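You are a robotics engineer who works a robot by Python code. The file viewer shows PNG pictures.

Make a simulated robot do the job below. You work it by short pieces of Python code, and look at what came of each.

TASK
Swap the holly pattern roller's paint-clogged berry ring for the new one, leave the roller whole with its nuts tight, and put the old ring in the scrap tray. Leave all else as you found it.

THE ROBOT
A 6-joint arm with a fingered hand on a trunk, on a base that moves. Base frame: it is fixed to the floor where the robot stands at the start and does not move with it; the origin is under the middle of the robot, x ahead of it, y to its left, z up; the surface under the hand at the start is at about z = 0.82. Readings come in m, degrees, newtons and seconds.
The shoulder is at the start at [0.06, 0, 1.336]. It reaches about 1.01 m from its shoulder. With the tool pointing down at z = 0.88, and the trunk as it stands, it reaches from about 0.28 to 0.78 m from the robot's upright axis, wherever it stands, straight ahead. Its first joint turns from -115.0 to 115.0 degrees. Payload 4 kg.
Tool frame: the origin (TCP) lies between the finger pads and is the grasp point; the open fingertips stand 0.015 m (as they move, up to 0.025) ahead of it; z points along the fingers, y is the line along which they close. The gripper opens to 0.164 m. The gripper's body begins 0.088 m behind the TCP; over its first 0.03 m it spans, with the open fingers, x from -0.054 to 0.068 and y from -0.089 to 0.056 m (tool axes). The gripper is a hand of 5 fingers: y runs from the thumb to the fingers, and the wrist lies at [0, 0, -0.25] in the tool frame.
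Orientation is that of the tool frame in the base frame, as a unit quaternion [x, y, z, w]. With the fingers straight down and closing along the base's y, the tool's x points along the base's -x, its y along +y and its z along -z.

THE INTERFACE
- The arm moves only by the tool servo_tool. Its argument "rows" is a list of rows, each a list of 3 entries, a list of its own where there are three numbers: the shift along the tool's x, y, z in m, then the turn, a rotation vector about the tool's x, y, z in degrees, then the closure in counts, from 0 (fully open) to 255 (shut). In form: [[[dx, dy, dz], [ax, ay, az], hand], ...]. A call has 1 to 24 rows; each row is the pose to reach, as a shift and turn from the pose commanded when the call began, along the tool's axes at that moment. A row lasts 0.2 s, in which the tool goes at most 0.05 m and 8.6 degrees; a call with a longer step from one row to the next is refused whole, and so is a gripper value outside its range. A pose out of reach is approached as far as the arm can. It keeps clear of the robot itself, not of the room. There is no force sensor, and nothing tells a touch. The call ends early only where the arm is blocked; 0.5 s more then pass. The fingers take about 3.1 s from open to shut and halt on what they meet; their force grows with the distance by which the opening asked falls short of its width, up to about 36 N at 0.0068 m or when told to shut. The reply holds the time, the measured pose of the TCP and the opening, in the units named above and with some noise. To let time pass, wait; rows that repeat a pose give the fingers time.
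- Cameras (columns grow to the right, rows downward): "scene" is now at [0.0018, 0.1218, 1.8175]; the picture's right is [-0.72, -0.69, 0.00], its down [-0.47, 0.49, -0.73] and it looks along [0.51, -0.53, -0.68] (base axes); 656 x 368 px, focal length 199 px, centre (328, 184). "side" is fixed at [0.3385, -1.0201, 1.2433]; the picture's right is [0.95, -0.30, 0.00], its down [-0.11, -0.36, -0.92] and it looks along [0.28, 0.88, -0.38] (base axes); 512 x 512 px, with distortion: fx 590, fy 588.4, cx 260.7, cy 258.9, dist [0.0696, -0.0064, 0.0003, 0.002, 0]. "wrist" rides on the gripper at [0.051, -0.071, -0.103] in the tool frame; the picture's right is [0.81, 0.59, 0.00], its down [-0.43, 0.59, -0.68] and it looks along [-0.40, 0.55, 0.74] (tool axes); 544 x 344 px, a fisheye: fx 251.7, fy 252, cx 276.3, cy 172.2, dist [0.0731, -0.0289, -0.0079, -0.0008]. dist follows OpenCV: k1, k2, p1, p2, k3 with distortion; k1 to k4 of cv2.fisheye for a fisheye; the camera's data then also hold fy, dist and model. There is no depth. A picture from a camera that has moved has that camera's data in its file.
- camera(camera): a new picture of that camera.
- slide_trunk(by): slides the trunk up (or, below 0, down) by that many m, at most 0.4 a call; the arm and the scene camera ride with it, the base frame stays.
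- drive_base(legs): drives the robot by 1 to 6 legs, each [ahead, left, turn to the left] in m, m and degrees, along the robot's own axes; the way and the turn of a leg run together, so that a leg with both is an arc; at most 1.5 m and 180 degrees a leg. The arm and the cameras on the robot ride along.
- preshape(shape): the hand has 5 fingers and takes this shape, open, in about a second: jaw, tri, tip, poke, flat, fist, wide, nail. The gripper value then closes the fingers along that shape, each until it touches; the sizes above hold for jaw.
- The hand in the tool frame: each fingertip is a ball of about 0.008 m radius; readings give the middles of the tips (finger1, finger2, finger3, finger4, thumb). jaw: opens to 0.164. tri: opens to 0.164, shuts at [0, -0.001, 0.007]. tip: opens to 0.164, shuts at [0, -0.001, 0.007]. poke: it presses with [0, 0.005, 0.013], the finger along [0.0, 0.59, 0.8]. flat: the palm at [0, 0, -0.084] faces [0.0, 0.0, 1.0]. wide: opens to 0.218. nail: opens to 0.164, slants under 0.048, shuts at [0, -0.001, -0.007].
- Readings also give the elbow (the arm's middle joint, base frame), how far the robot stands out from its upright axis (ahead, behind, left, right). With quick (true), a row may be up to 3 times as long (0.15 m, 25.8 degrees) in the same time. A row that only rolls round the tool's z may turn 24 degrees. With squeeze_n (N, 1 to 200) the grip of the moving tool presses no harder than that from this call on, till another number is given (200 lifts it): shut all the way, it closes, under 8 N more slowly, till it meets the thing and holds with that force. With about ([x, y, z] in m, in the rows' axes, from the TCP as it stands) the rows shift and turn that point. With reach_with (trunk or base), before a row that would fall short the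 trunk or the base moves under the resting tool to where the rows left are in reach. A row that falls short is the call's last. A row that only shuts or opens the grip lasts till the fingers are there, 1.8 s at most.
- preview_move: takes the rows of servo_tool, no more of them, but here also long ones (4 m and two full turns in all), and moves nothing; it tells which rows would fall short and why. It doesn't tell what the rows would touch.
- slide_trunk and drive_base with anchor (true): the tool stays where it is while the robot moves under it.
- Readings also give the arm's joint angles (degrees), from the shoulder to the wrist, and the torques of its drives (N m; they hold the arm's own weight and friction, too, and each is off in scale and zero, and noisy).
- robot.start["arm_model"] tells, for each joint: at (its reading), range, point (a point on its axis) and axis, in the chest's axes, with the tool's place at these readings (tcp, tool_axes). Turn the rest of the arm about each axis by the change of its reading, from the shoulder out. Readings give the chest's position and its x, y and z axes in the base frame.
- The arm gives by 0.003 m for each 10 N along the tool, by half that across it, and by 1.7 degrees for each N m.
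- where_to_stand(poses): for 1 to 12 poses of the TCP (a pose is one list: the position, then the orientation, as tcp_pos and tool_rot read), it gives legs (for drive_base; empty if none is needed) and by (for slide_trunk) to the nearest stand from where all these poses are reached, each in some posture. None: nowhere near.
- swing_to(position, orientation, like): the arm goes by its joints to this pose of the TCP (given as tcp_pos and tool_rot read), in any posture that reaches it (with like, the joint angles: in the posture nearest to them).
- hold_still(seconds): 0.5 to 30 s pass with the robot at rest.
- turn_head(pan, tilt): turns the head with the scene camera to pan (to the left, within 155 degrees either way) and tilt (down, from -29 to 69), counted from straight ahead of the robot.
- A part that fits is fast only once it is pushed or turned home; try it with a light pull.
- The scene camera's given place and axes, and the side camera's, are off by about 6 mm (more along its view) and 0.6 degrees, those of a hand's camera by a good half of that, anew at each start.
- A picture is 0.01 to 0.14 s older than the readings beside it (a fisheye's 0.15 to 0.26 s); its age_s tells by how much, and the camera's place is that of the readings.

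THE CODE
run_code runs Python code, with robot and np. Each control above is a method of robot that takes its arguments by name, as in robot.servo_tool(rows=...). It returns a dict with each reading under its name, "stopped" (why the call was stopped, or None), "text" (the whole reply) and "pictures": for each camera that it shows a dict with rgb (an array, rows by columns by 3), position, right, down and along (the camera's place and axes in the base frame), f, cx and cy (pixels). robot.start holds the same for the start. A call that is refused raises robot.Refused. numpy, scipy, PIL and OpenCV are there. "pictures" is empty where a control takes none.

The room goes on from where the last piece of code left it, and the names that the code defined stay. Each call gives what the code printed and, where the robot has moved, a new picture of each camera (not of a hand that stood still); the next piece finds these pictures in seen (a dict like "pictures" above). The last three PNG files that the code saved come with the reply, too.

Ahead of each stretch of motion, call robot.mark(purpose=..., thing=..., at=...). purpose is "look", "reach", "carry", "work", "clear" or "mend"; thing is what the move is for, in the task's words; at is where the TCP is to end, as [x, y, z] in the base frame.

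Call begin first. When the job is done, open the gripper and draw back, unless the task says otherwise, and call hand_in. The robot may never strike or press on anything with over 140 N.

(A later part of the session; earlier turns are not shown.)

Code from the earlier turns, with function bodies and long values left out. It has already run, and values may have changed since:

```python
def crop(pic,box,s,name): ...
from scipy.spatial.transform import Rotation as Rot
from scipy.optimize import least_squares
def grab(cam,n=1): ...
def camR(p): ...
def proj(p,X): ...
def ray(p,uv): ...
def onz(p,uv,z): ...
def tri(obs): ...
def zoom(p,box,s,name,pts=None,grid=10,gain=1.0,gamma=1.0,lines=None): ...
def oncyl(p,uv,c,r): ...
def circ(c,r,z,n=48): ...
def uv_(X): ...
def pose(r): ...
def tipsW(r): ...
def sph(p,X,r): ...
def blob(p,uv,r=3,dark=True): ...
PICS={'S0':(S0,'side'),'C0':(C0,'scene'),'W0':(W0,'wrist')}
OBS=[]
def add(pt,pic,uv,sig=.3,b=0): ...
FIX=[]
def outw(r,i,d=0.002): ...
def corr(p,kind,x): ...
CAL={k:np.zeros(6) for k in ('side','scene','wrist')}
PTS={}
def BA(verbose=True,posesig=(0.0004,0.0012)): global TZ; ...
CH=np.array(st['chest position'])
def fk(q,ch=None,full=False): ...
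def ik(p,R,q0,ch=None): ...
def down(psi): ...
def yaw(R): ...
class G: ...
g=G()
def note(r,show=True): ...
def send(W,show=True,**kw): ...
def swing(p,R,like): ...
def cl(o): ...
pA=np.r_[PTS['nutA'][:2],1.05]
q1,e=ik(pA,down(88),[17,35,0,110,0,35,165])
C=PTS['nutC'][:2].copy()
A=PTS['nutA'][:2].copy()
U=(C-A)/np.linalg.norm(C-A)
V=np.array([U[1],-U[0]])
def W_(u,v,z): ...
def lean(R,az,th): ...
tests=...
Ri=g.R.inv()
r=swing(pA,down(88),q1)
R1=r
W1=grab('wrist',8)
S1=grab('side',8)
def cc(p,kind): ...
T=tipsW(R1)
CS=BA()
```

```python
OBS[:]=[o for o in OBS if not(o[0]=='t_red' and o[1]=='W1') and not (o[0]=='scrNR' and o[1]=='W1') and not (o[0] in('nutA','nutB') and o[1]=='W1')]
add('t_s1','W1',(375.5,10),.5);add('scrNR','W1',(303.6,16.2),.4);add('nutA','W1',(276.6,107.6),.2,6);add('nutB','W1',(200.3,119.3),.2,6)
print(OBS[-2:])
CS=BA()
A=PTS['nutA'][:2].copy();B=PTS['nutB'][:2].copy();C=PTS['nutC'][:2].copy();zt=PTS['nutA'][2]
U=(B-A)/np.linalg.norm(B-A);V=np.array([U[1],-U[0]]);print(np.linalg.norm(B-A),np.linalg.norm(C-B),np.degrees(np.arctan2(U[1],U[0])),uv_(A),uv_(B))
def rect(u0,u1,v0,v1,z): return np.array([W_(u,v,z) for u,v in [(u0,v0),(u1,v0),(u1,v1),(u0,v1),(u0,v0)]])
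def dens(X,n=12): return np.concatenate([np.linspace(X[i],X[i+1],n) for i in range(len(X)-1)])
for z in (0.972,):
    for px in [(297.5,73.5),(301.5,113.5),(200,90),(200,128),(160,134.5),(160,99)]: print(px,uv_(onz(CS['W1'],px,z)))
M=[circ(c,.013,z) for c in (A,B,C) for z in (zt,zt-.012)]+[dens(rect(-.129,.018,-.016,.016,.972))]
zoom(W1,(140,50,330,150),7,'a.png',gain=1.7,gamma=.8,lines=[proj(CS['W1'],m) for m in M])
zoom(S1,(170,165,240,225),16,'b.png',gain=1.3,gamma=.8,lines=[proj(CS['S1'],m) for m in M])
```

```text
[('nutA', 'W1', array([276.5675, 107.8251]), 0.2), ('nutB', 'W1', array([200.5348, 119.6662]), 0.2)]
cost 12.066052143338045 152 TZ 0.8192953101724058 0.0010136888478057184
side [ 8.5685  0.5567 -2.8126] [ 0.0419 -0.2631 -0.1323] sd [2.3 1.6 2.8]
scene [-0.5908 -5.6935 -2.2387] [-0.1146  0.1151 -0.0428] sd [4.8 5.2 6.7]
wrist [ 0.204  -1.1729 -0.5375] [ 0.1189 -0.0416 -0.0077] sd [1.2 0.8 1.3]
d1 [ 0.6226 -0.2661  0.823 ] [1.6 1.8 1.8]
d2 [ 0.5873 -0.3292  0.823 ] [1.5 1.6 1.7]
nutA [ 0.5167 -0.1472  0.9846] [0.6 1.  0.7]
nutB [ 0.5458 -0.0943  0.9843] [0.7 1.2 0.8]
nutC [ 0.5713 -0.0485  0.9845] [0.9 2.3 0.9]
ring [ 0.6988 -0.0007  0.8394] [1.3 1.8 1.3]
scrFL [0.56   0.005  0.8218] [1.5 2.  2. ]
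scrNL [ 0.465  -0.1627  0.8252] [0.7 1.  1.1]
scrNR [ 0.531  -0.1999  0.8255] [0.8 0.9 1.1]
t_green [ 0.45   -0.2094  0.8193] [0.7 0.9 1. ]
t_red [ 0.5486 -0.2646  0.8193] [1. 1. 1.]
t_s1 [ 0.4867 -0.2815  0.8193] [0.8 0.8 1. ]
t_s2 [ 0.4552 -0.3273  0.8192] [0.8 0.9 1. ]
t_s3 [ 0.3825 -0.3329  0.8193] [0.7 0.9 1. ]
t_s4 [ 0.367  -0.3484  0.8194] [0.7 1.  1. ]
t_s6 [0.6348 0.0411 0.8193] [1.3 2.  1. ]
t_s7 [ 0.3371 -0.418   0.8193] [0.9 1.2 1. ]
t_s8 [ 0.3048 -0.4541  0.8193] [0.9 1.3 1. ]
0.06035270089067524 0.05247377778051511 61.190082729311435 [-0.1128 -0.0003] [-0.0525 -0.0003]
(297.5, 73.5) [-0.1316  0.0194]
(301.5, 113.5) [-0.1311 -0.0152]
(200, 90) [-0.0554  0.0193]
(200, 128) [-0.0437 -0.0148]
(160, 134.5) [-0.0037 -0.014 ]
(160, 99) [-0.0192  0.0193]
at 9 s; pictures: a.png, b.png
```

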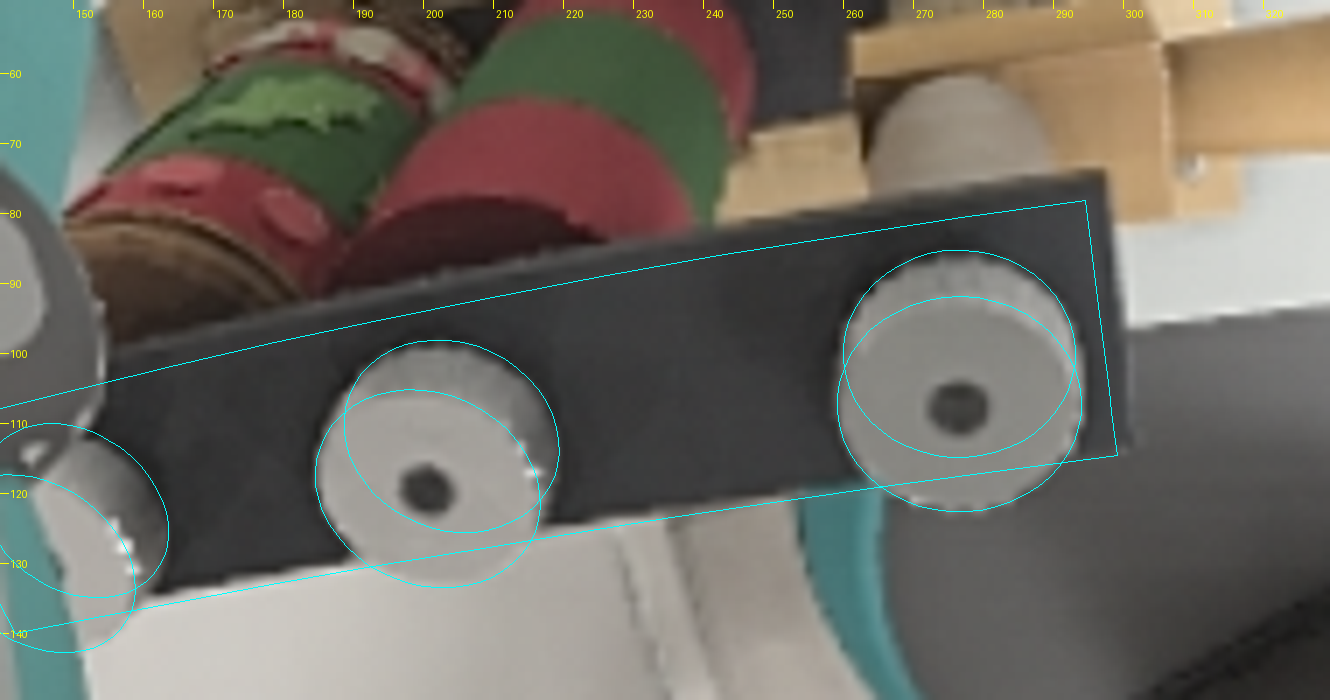

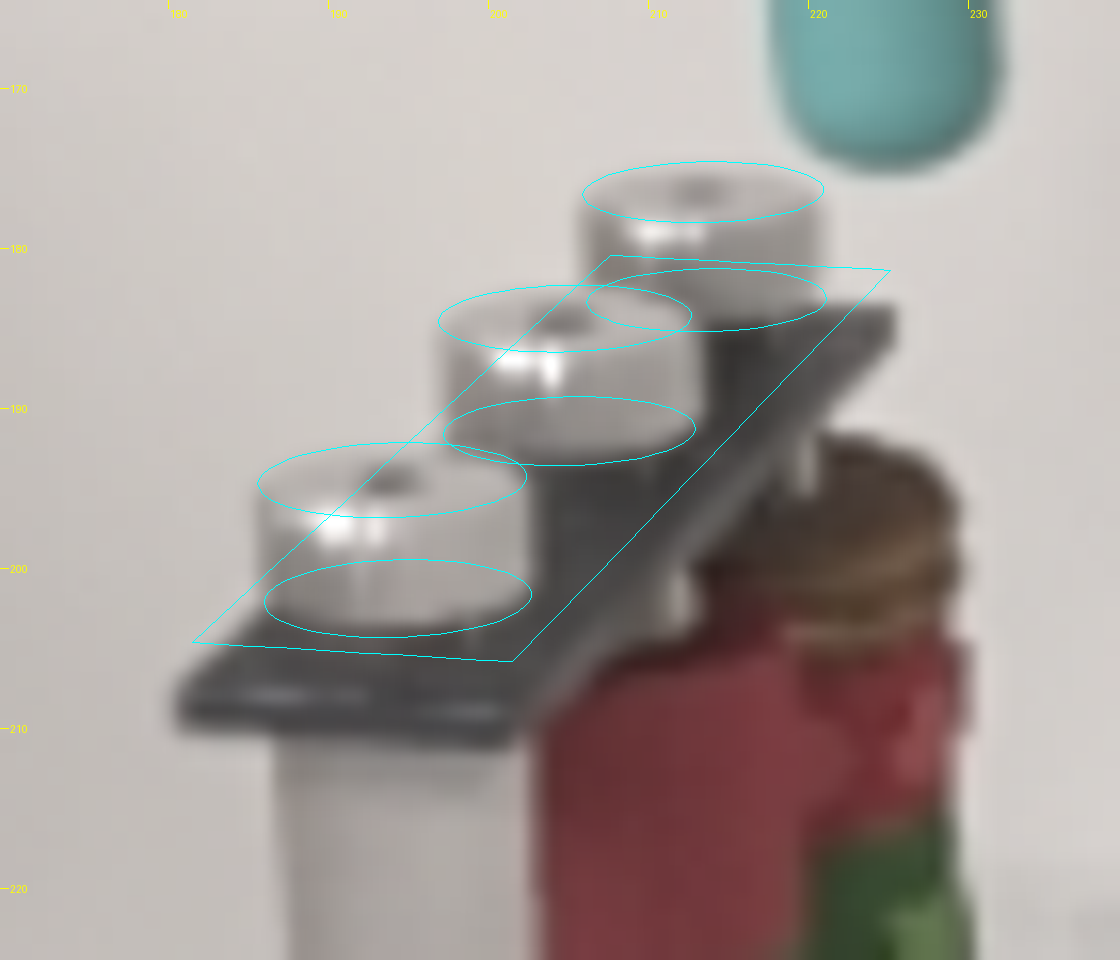

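```python
def smooth(n): 
    t=np.arange(1,n+1)/n;return t*t*(3-2*t)
def seg(p0,R0,c0,p1,R1,c1,n,ease=True,rv=None):
    s=smooth(n) if ease else np.arange(1,n+1)/n
    rv=(R1*R0.inv()).as_rotvec() if rv is None else rv
    return [(np.array(p0)+(np.array(p1)-np.array(p0))*a,Rot.from_rotvec(rv*a)*R0,c0+(c1-c0)*(i+1)/n) for i,a in enumerate(s)]
r=send(seg(g.p,g.R,g.c,np.r_[A-[.0003,.0003],1.013],g.R,cl(.036),12));R2=r
W2=grab('wrist',6);S2=grab('side',6)
zoom(W2,(140,40,410,260),5,'a.png',gain=1.5,gamma=.8,pts=proj(cc(W2,'wrist'),list(PTS.values())),lines=[sph(cc(W2,'wrist'),X,.008) for X in tipsW(r)])
zoom(S2,(130,90,270,230),8,'b.png',gain=1.2,lines=[sph(cc(S2,'side'),X,.008) for X in tipsW(r)])
```

```text
t 12.6 stop None tcp [ 0.5161 -0.1467  1.0133] err mm [-0.3  0.8  0.3] rot err [0.1 0.2 0.4] yaw 88.4 open 0.0357
  q [18.0, 36.9, 0.0, 113.1, 0.3, 30.1, 163.4] tq [0.34, -18.99, 1.7, -8.19, 0.24, -0.02, -0.38] chest z 1.3362
  tips [[24.4, -8.2, 5.7], [14.8, 19.9, 5.7], [-14.5, 19.8, 6.1], [-24.2, -7.0, 5.2], [-0.7, -26.1, 6.6]]
at 13 s; pictures: scene, wrist, side, a.png, b.png
```

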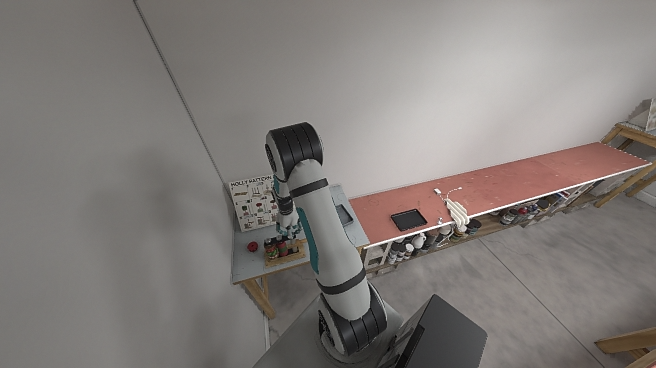

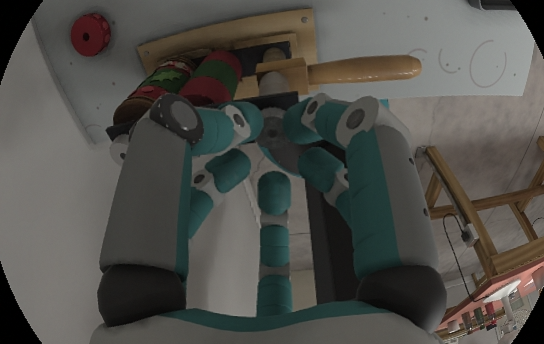

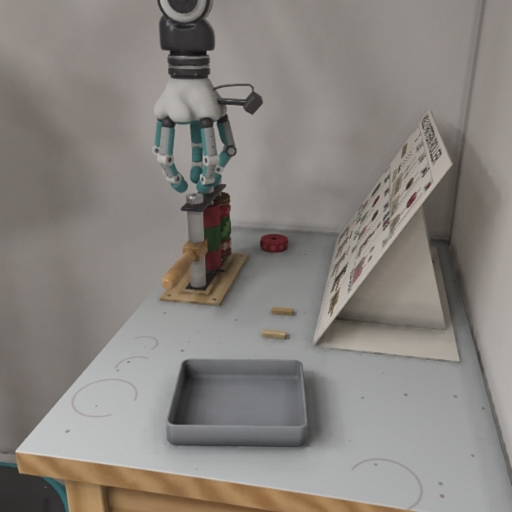

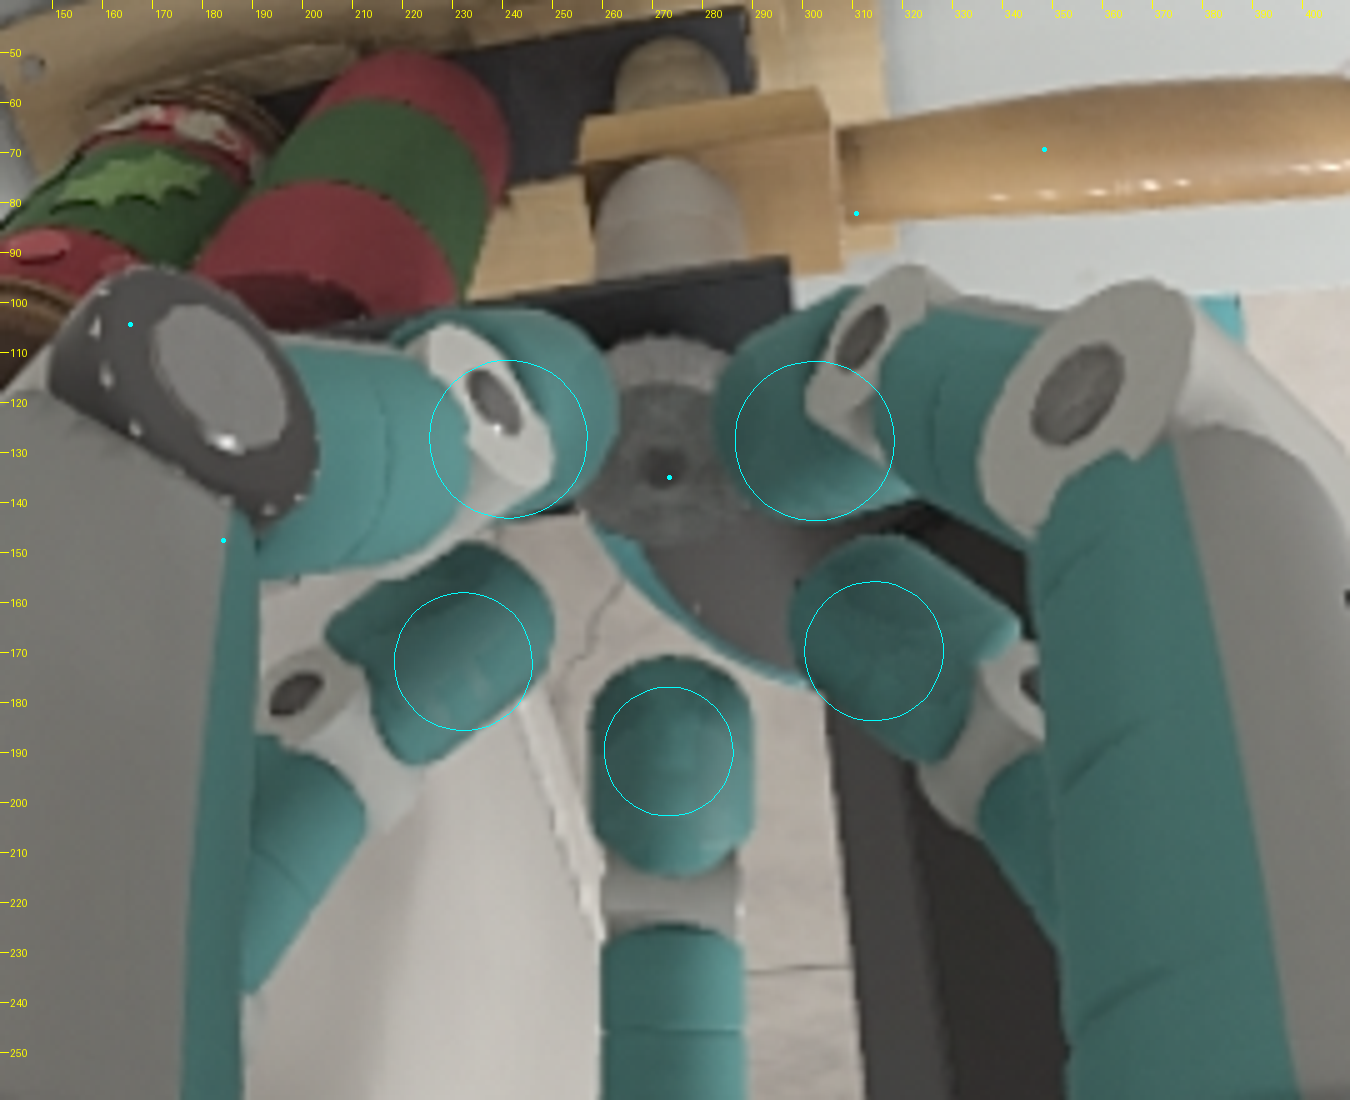

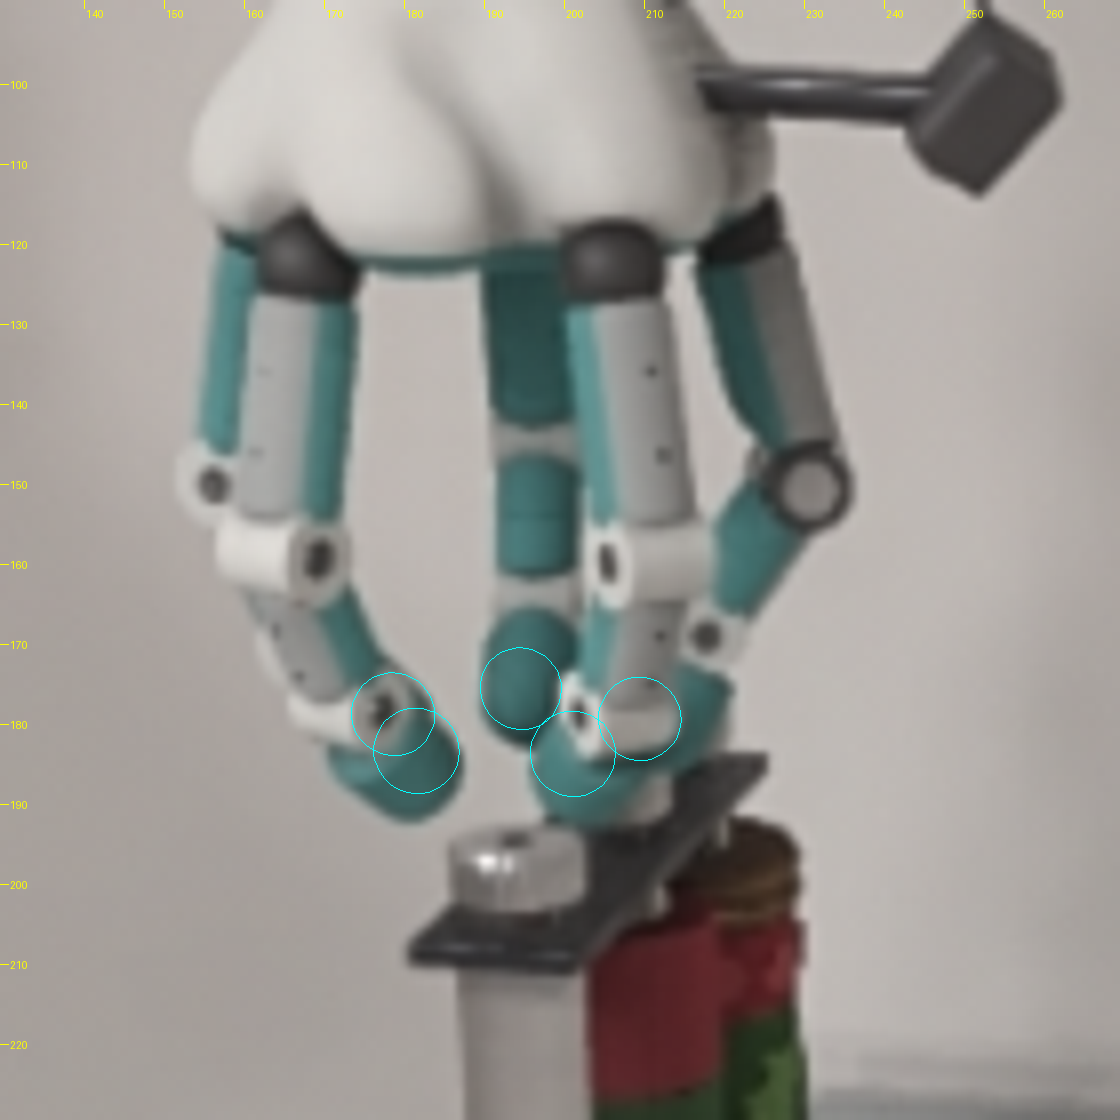

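```python
PICS['W2']=(W2,'wrist')
add('nutA','W2',(272,133.5),.3,5);add('scrNR','W2',(303.5,20.5),.5,3);add('scrFR','W2',(145.8,53),.5,3);add('ring','W2',(85.5,36),.4,3)
OBS[:]=[o for o in OBS if not(o[0]=='scrFR' and o[1]=='S0')];add('scrFR','S0',(241,255.3),.4)
print(OBS[-5:]);CS=BA(False);print(PTS['nutA'],PTS['nutB'],PTS['nutC'])
pa=np.r_[PTS['nutA'][:2]-[0,.0005],0.9872]
r=send(seg(g.p,g.R,g.c,pa,g.R,cl(.036),4)+[(pa,g.R,255)]);R3=r
def fitc(X):
    X=np.array(X);s=least_squares(lambda c:np.hypot(X[:,0]-c[0],X[:,1]-c[1])-c[2],[X[:,0].mean(),X[:,1].mean(),.02]);return s.x
print(fitc(R2['fingertips']),fitc(r['fingertips']),fitc(tipsW(r)))
W3=grab('wrist',4);S3=grab('side',6)
zoom(W3,(180,80,370,240),6,'a.png',gain=1.7,gamma=.8,lines=[sph(cc(W3,'wrist'),X,.008) for X in tipsW(r)])
zoom(S3,(150,150,250,230),12,'b.png',gain=1.2)
```

```text
moved scrNR W2 (303.5, 20.5) (np.float64(302.9373440036406), np.float64(18.73898218105584))
moved scrFR W2 (145.8, 53) (np.float64(147.90948274860625), np.float64(52.155172414048245))
[('nutA', 'W2', array([272.2167, 133.1487]), 0.3), ('scrNR', 'W2', array([303.5,  20.5]), 0.5), ('scrFR', 'W2', array([145.8,  53. ]), 0.5), ('ring', 'W2', array([85.8024, 36.4605]), 0.4), ('scrFR', 'S0', array([241. , 255.3]), 0.4)]
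cost 17.87629606542188 168 TZ 0.8189658521302554 0.0010028098552339844
side [ 8.6439  0.376  -3.6298] [ 0.0538 -0.2783 -0.0671] sd [2.3 1.6 2.8]
scene [-0.6171 -5.3566 -3.4036] [-0.1409  0.13   -0.0353] sd [4.8 5.2 6.7]
wrist [ 0.1917 -0.3213 -1.2596] [ 0.0508 -0.042   0.0412] sd [1.2 0.8 1.2]
[ 0.5169 -0.1468  0.9843] [ 0.546  -0.0936  0.9841] [ 0.5716 -0.0479  0.9843]
t 15.9 stop None tcp [ 0.517  -0.1477  0.9865] err mm [ 0.1 -0.4 -0.7] rot err [0.2 0.1 0.2] yaw 88.2 open 0.0205
  q [18.0, 40.5, 0.0, 112.2, 0.5, 27.3, 163.3] tq [1.0, -20.56, 1.64, -7.84, 0.01, 0.19, -0.39] chest z 1.3354
  tips [[14.8, -4.9, 6.5], [11.0, 14.0, 5.0], [-11.1, 14.5, 5.3], [-17.5, -4.4, 6.8], [0.5, -15.4, 6.8]]
[ 0.0003 -0.0008  0.0253] [-0.001   0.0014  0.0171] [ 0.5157 -0.1467  0.0171]
at 16 s; pictures: scene, wrist, side, a.png, b.png
```

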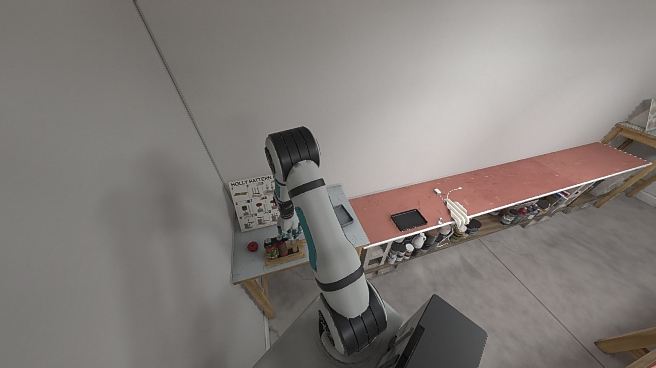

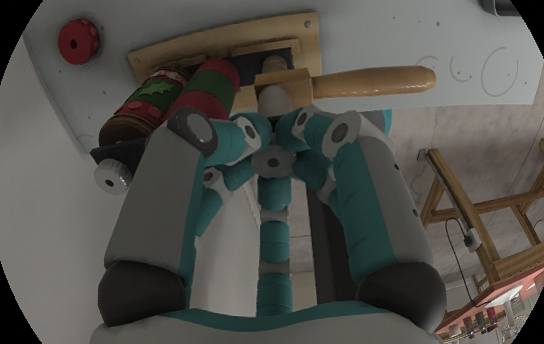

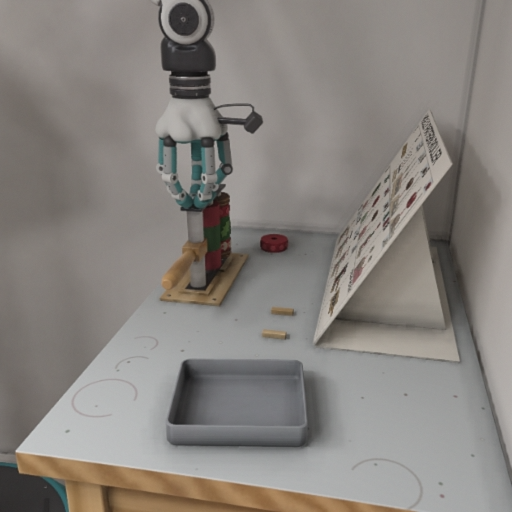

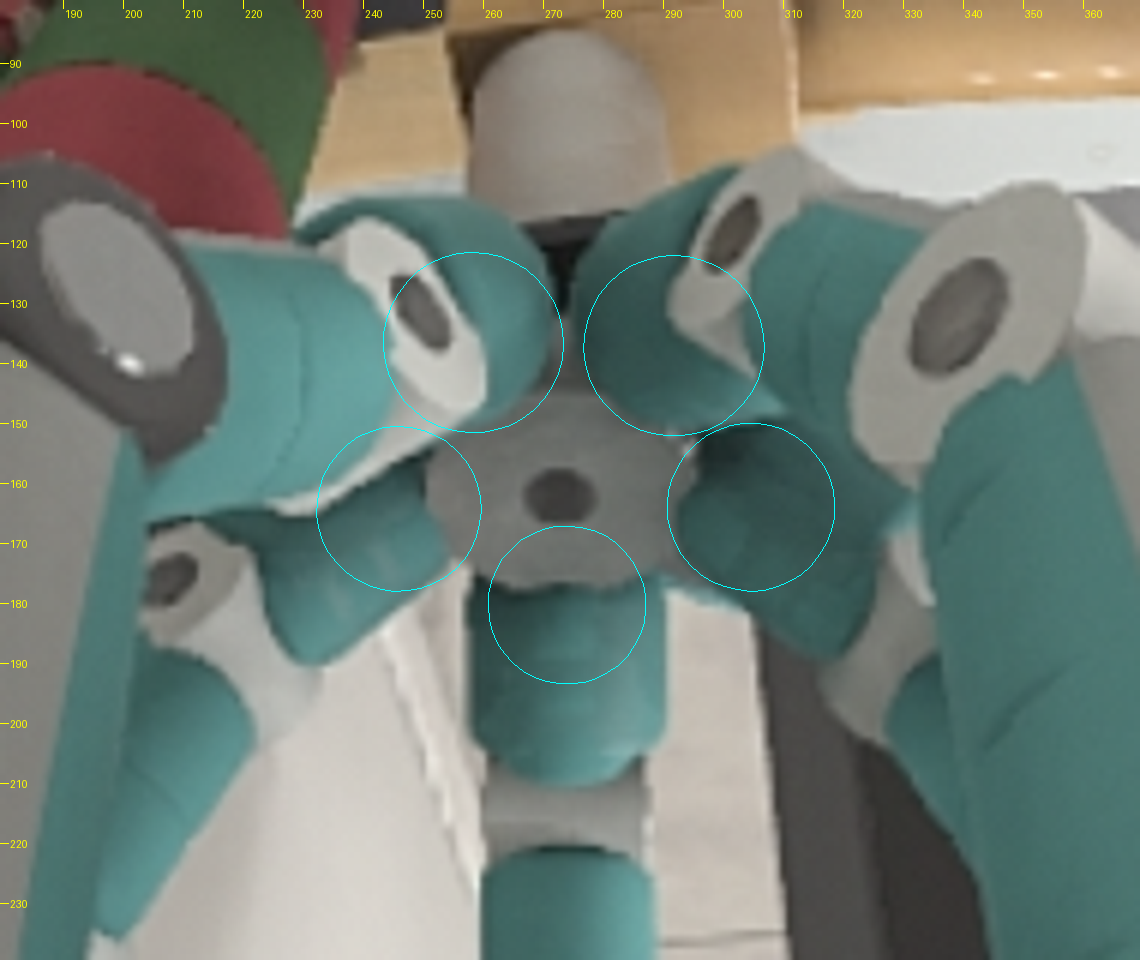

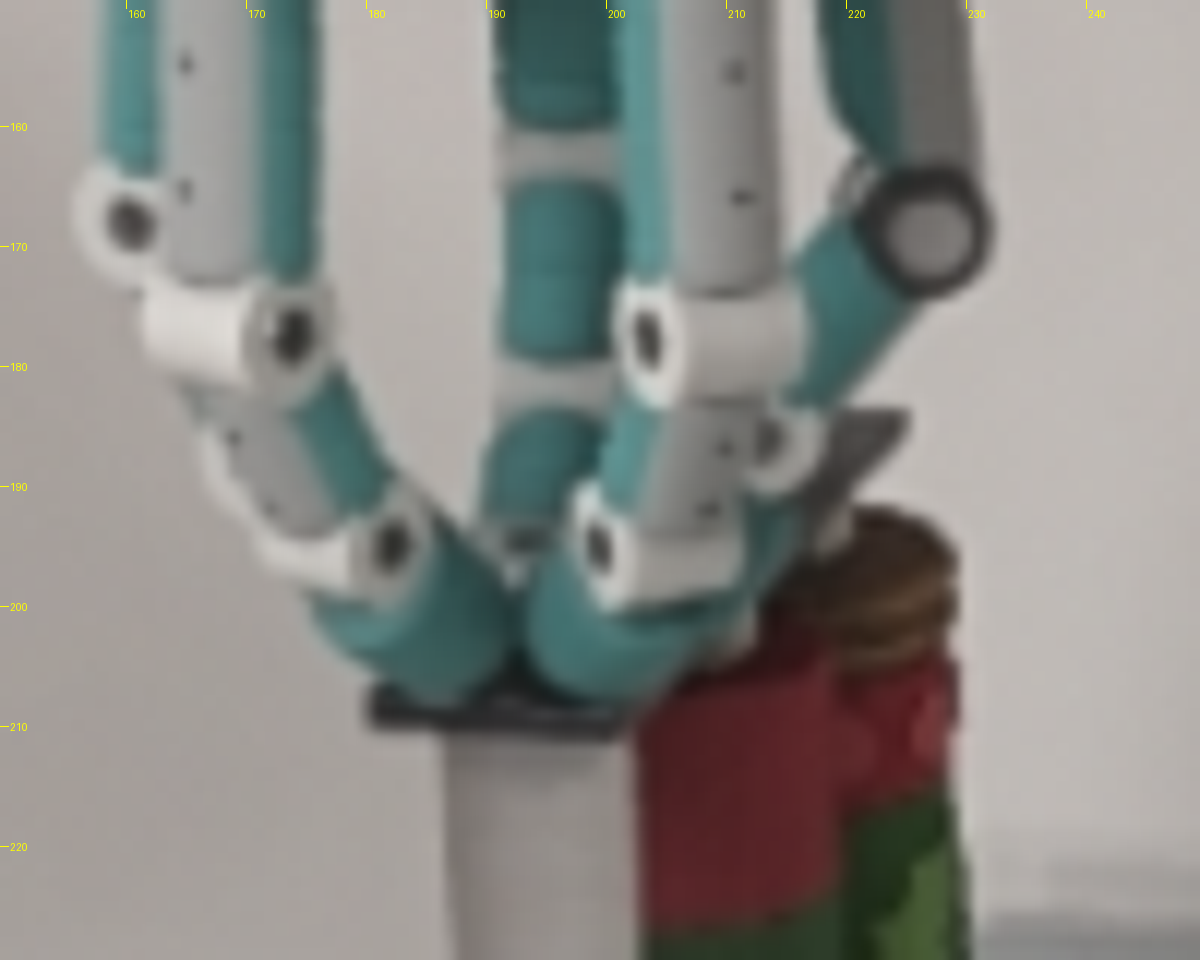

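```python
PICS['W3']=(W3,'wrist')
def roll(deg,step=23.5,dz=0,c=None,first=None):
    n=int(np.ceil(abs(deg)/step));a=np.arange(1,n+1)/n*deg
    if first: 
        n=int(np.ceil((abs(deg)-first)/step));f=np.sign(deg)*first;a=np.r_[f,f+np.arange(1,n+1)/n*(deg-f)]
    return [(g.p+[0,0,dz*x/deg],Rot.from_euler('z',x,degrees=True)*g.R,g.c if c is None else c) for x in a]
robot.mark(purpose='work',thing='nut at the handle end',at=list(map(float,g.p)))
r=send(roll(170,first=10));R4=r
W4=grab('wrist',6);S4=grab('side',6)
zoom(W4,(0,0,544,344),2.5,'a.png',gain=1.4,gamma=.8,grid=20,pts=proj(cc(W4,'wrist'),list(PTS.values())))
zoom(S4,(150,150,250,310),7,'b.png',gain=1.2)
zoom(W3,(0,0,544,344),2.5,'c.png',gain=1.4,gamma=.8,grid=20,pts=proj(cc(W3,'wrist'),list(PTS.values())))
```

```text
t 17.9 stop None tcp [ 0.5168 -0.1454  0.9865] err mm [-0.1  1.9 -0.7] rot err [-0.1  0.3  0.1] yaw -101.9 open 0.0205
  q [17.8, 40.4, 0.0, 112.3, -0.3, 27.3, -5.6] tq [2.53, -21.01, 1.66, -8.25, -0.38, 0.07, -0.42] chest z 1.3361
  tips [[15.3, -3.4, 6.0], [10.4, 13.6, 5.4], [-11.6, 15.4, 6.6], [-17.0, -5.0, 6.9], [-0.2, -15.9, 5.2]]
at 18 s; pictures: scene, wrist, side, a.png, b.png, c.png
```

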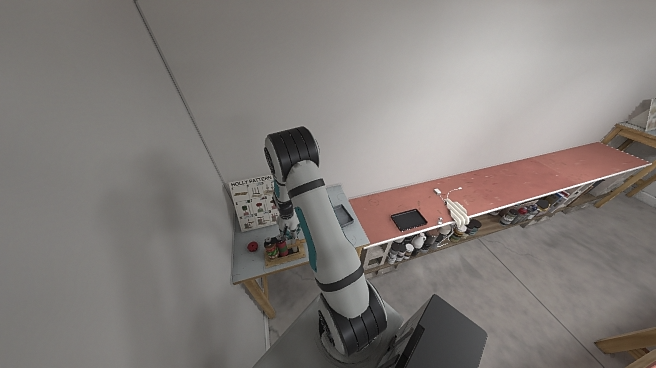

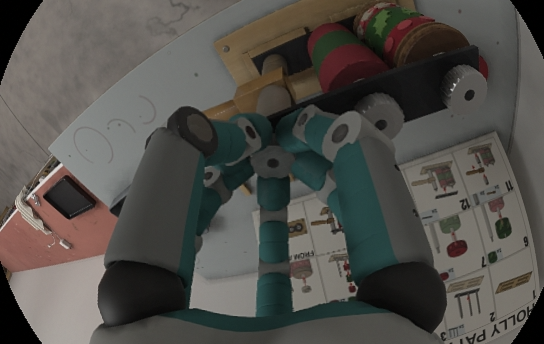

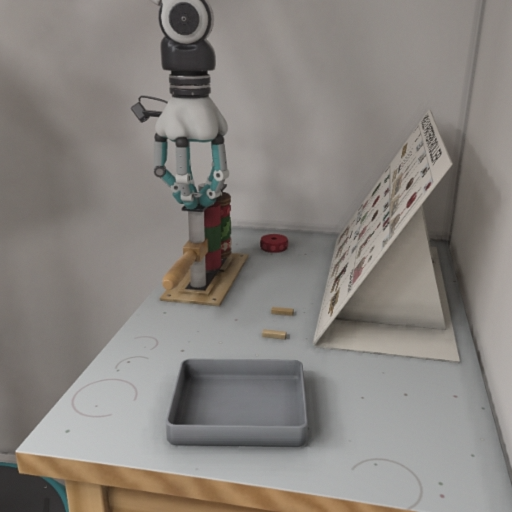

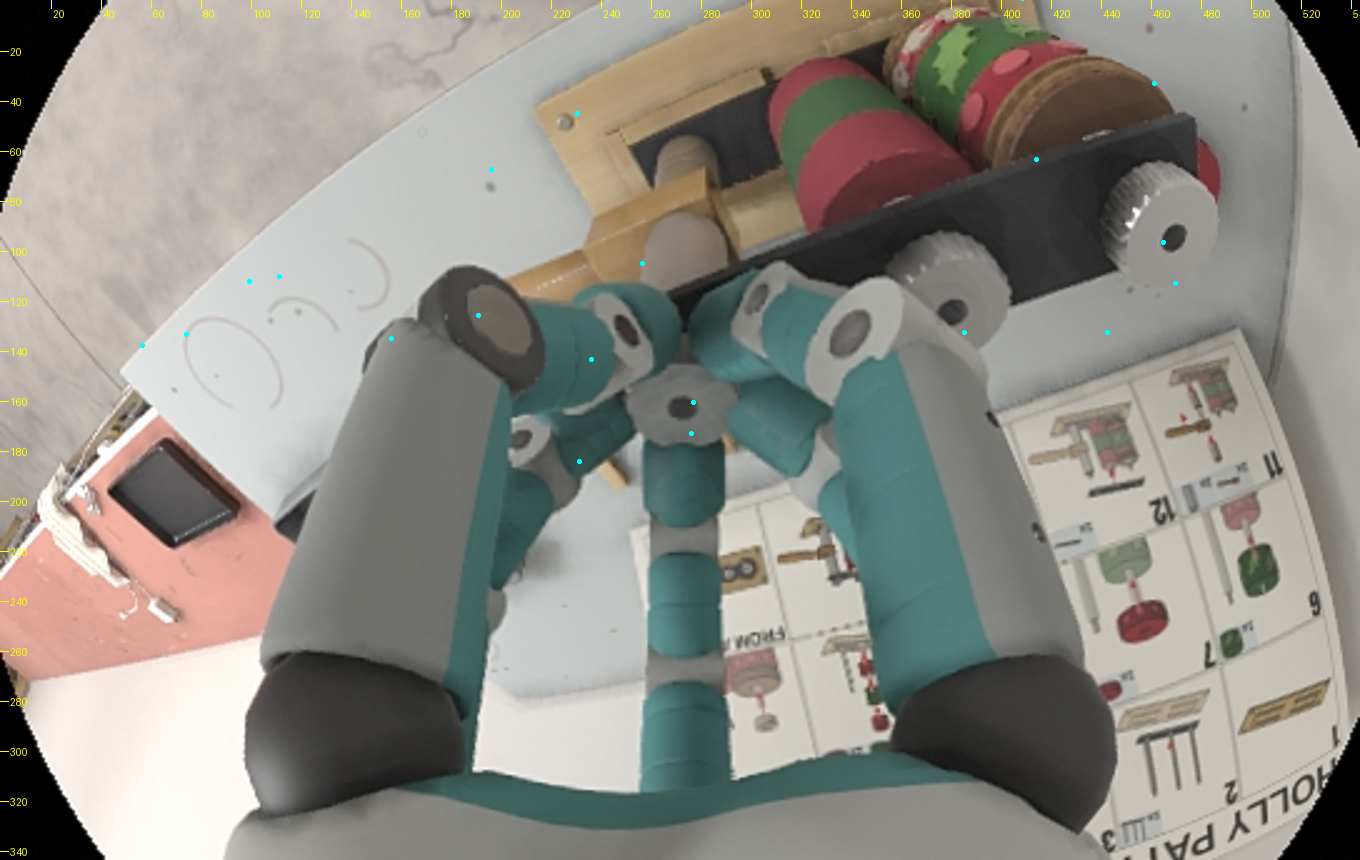

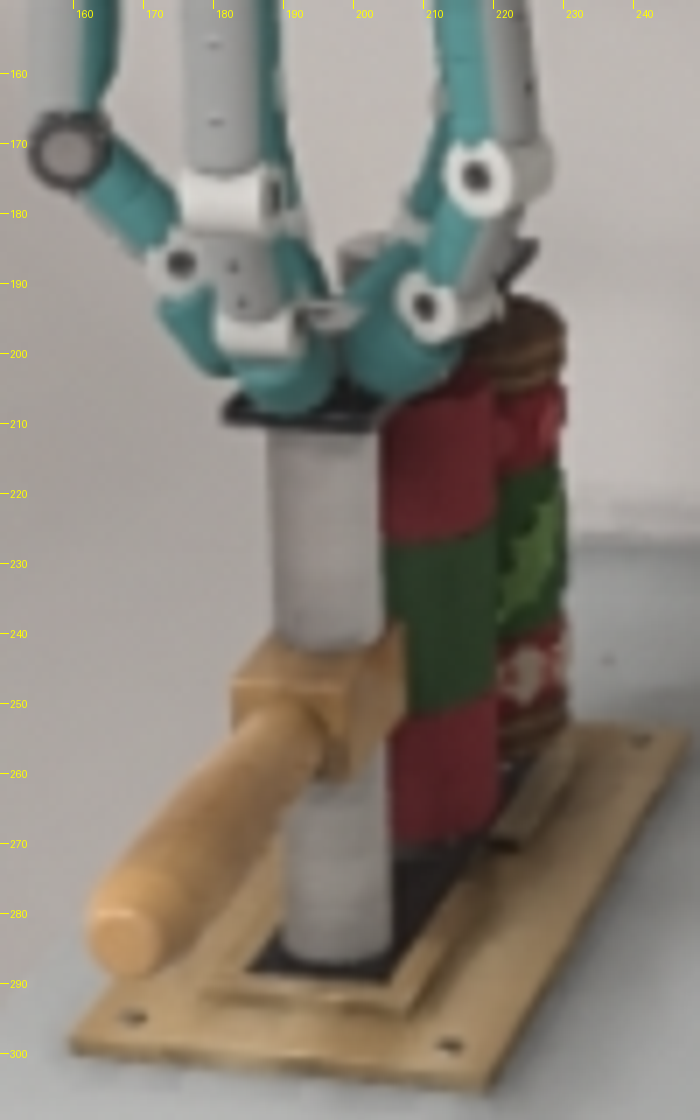

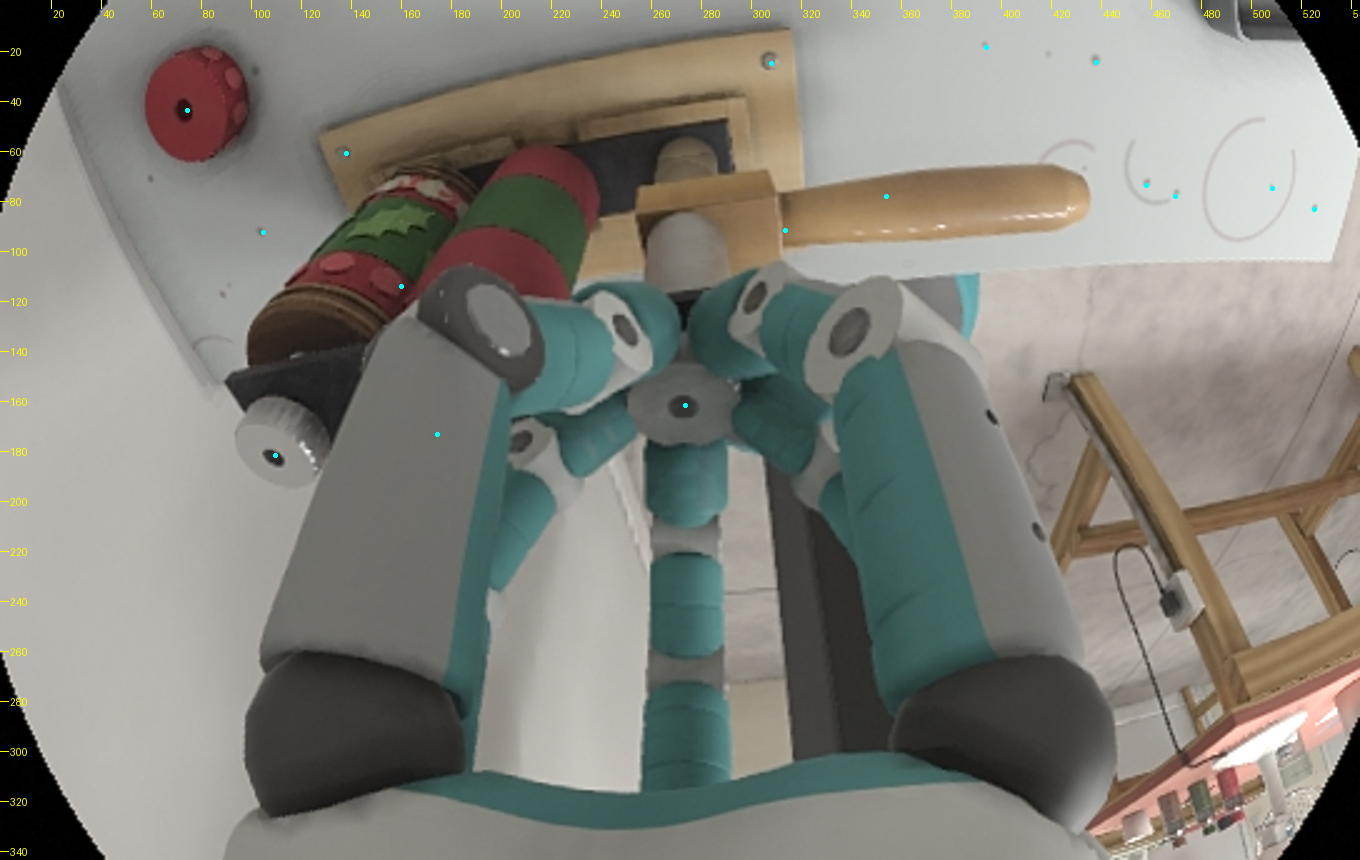

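```python
r=send(roll(158));R5=r
S5=grab('side',6);W5=grab('wrist',4)
r=send([(g.p,g.R,cl(.035))]);R6=r
S6=grab('side',8);W6=grab('wrist',6)
zoom(W6,(180,80,370,240),6,'a.png',gain=1.7,gamma=.8,pts=proj(cc(W6,'wrist'),list(PTS.values())))
zoom(S6,(150,150,250,230),12,'b.png',gain=1.2,lines=[proj(cc(S6,'side'),circ(PTS['nutA'],.013,PTS['nutA'][2]))])
zoom(W5,(180,80,370,240),6,'c.png',gain=1.7,gamma=.8)
```

```text
t 19.8 stop None tcp [ 0.5159 -0.1476  0.988 ] err mm [-1.  -0.3  0.8] rot err [-0.1  0.1  0.1] yaw 56.1 open 0.0208
  q [18.0, 40.4, 0.0, 112.2, 0.0, 27.4, -164.1] tq [-0.18, -20.33, 2.32, -8.44, 0.51, 0.13, -0.27] chest z 1.3373
  tips [[13.4, -4.3, 6.2], [10.4, 13.6, 5.4], [-11.0, 15.5, 5.9], [-17.0, -5.0, 6.9], [-0.2, -15.9, 5.2]]
t 21.6 stop None tcp [ 0.5174 -0.147   0.9883] err mm [0.5 0.3 1.1] rot err [-0.1  0.2 -0.2] yaw 55.8 open 0.0345
  q [17.9, 40.4, 0.0, 112.3, -0.2, 27.5, -163.6] tq [0.59, -19.25, 1.48, -7.52, 0.25, 0.01, -0.36] chest z 1.3373
  tips [[24.3, -8.2, 7.2], [14.5, 20.3, 7.6], [-15.2, 20.2, 6.8], [-24.1, -7.6, 5.5], [0.4, -26.0, 7.7]]
at 22 s; pictures: scene, wrist, side, a.png, b.png, c.png
```

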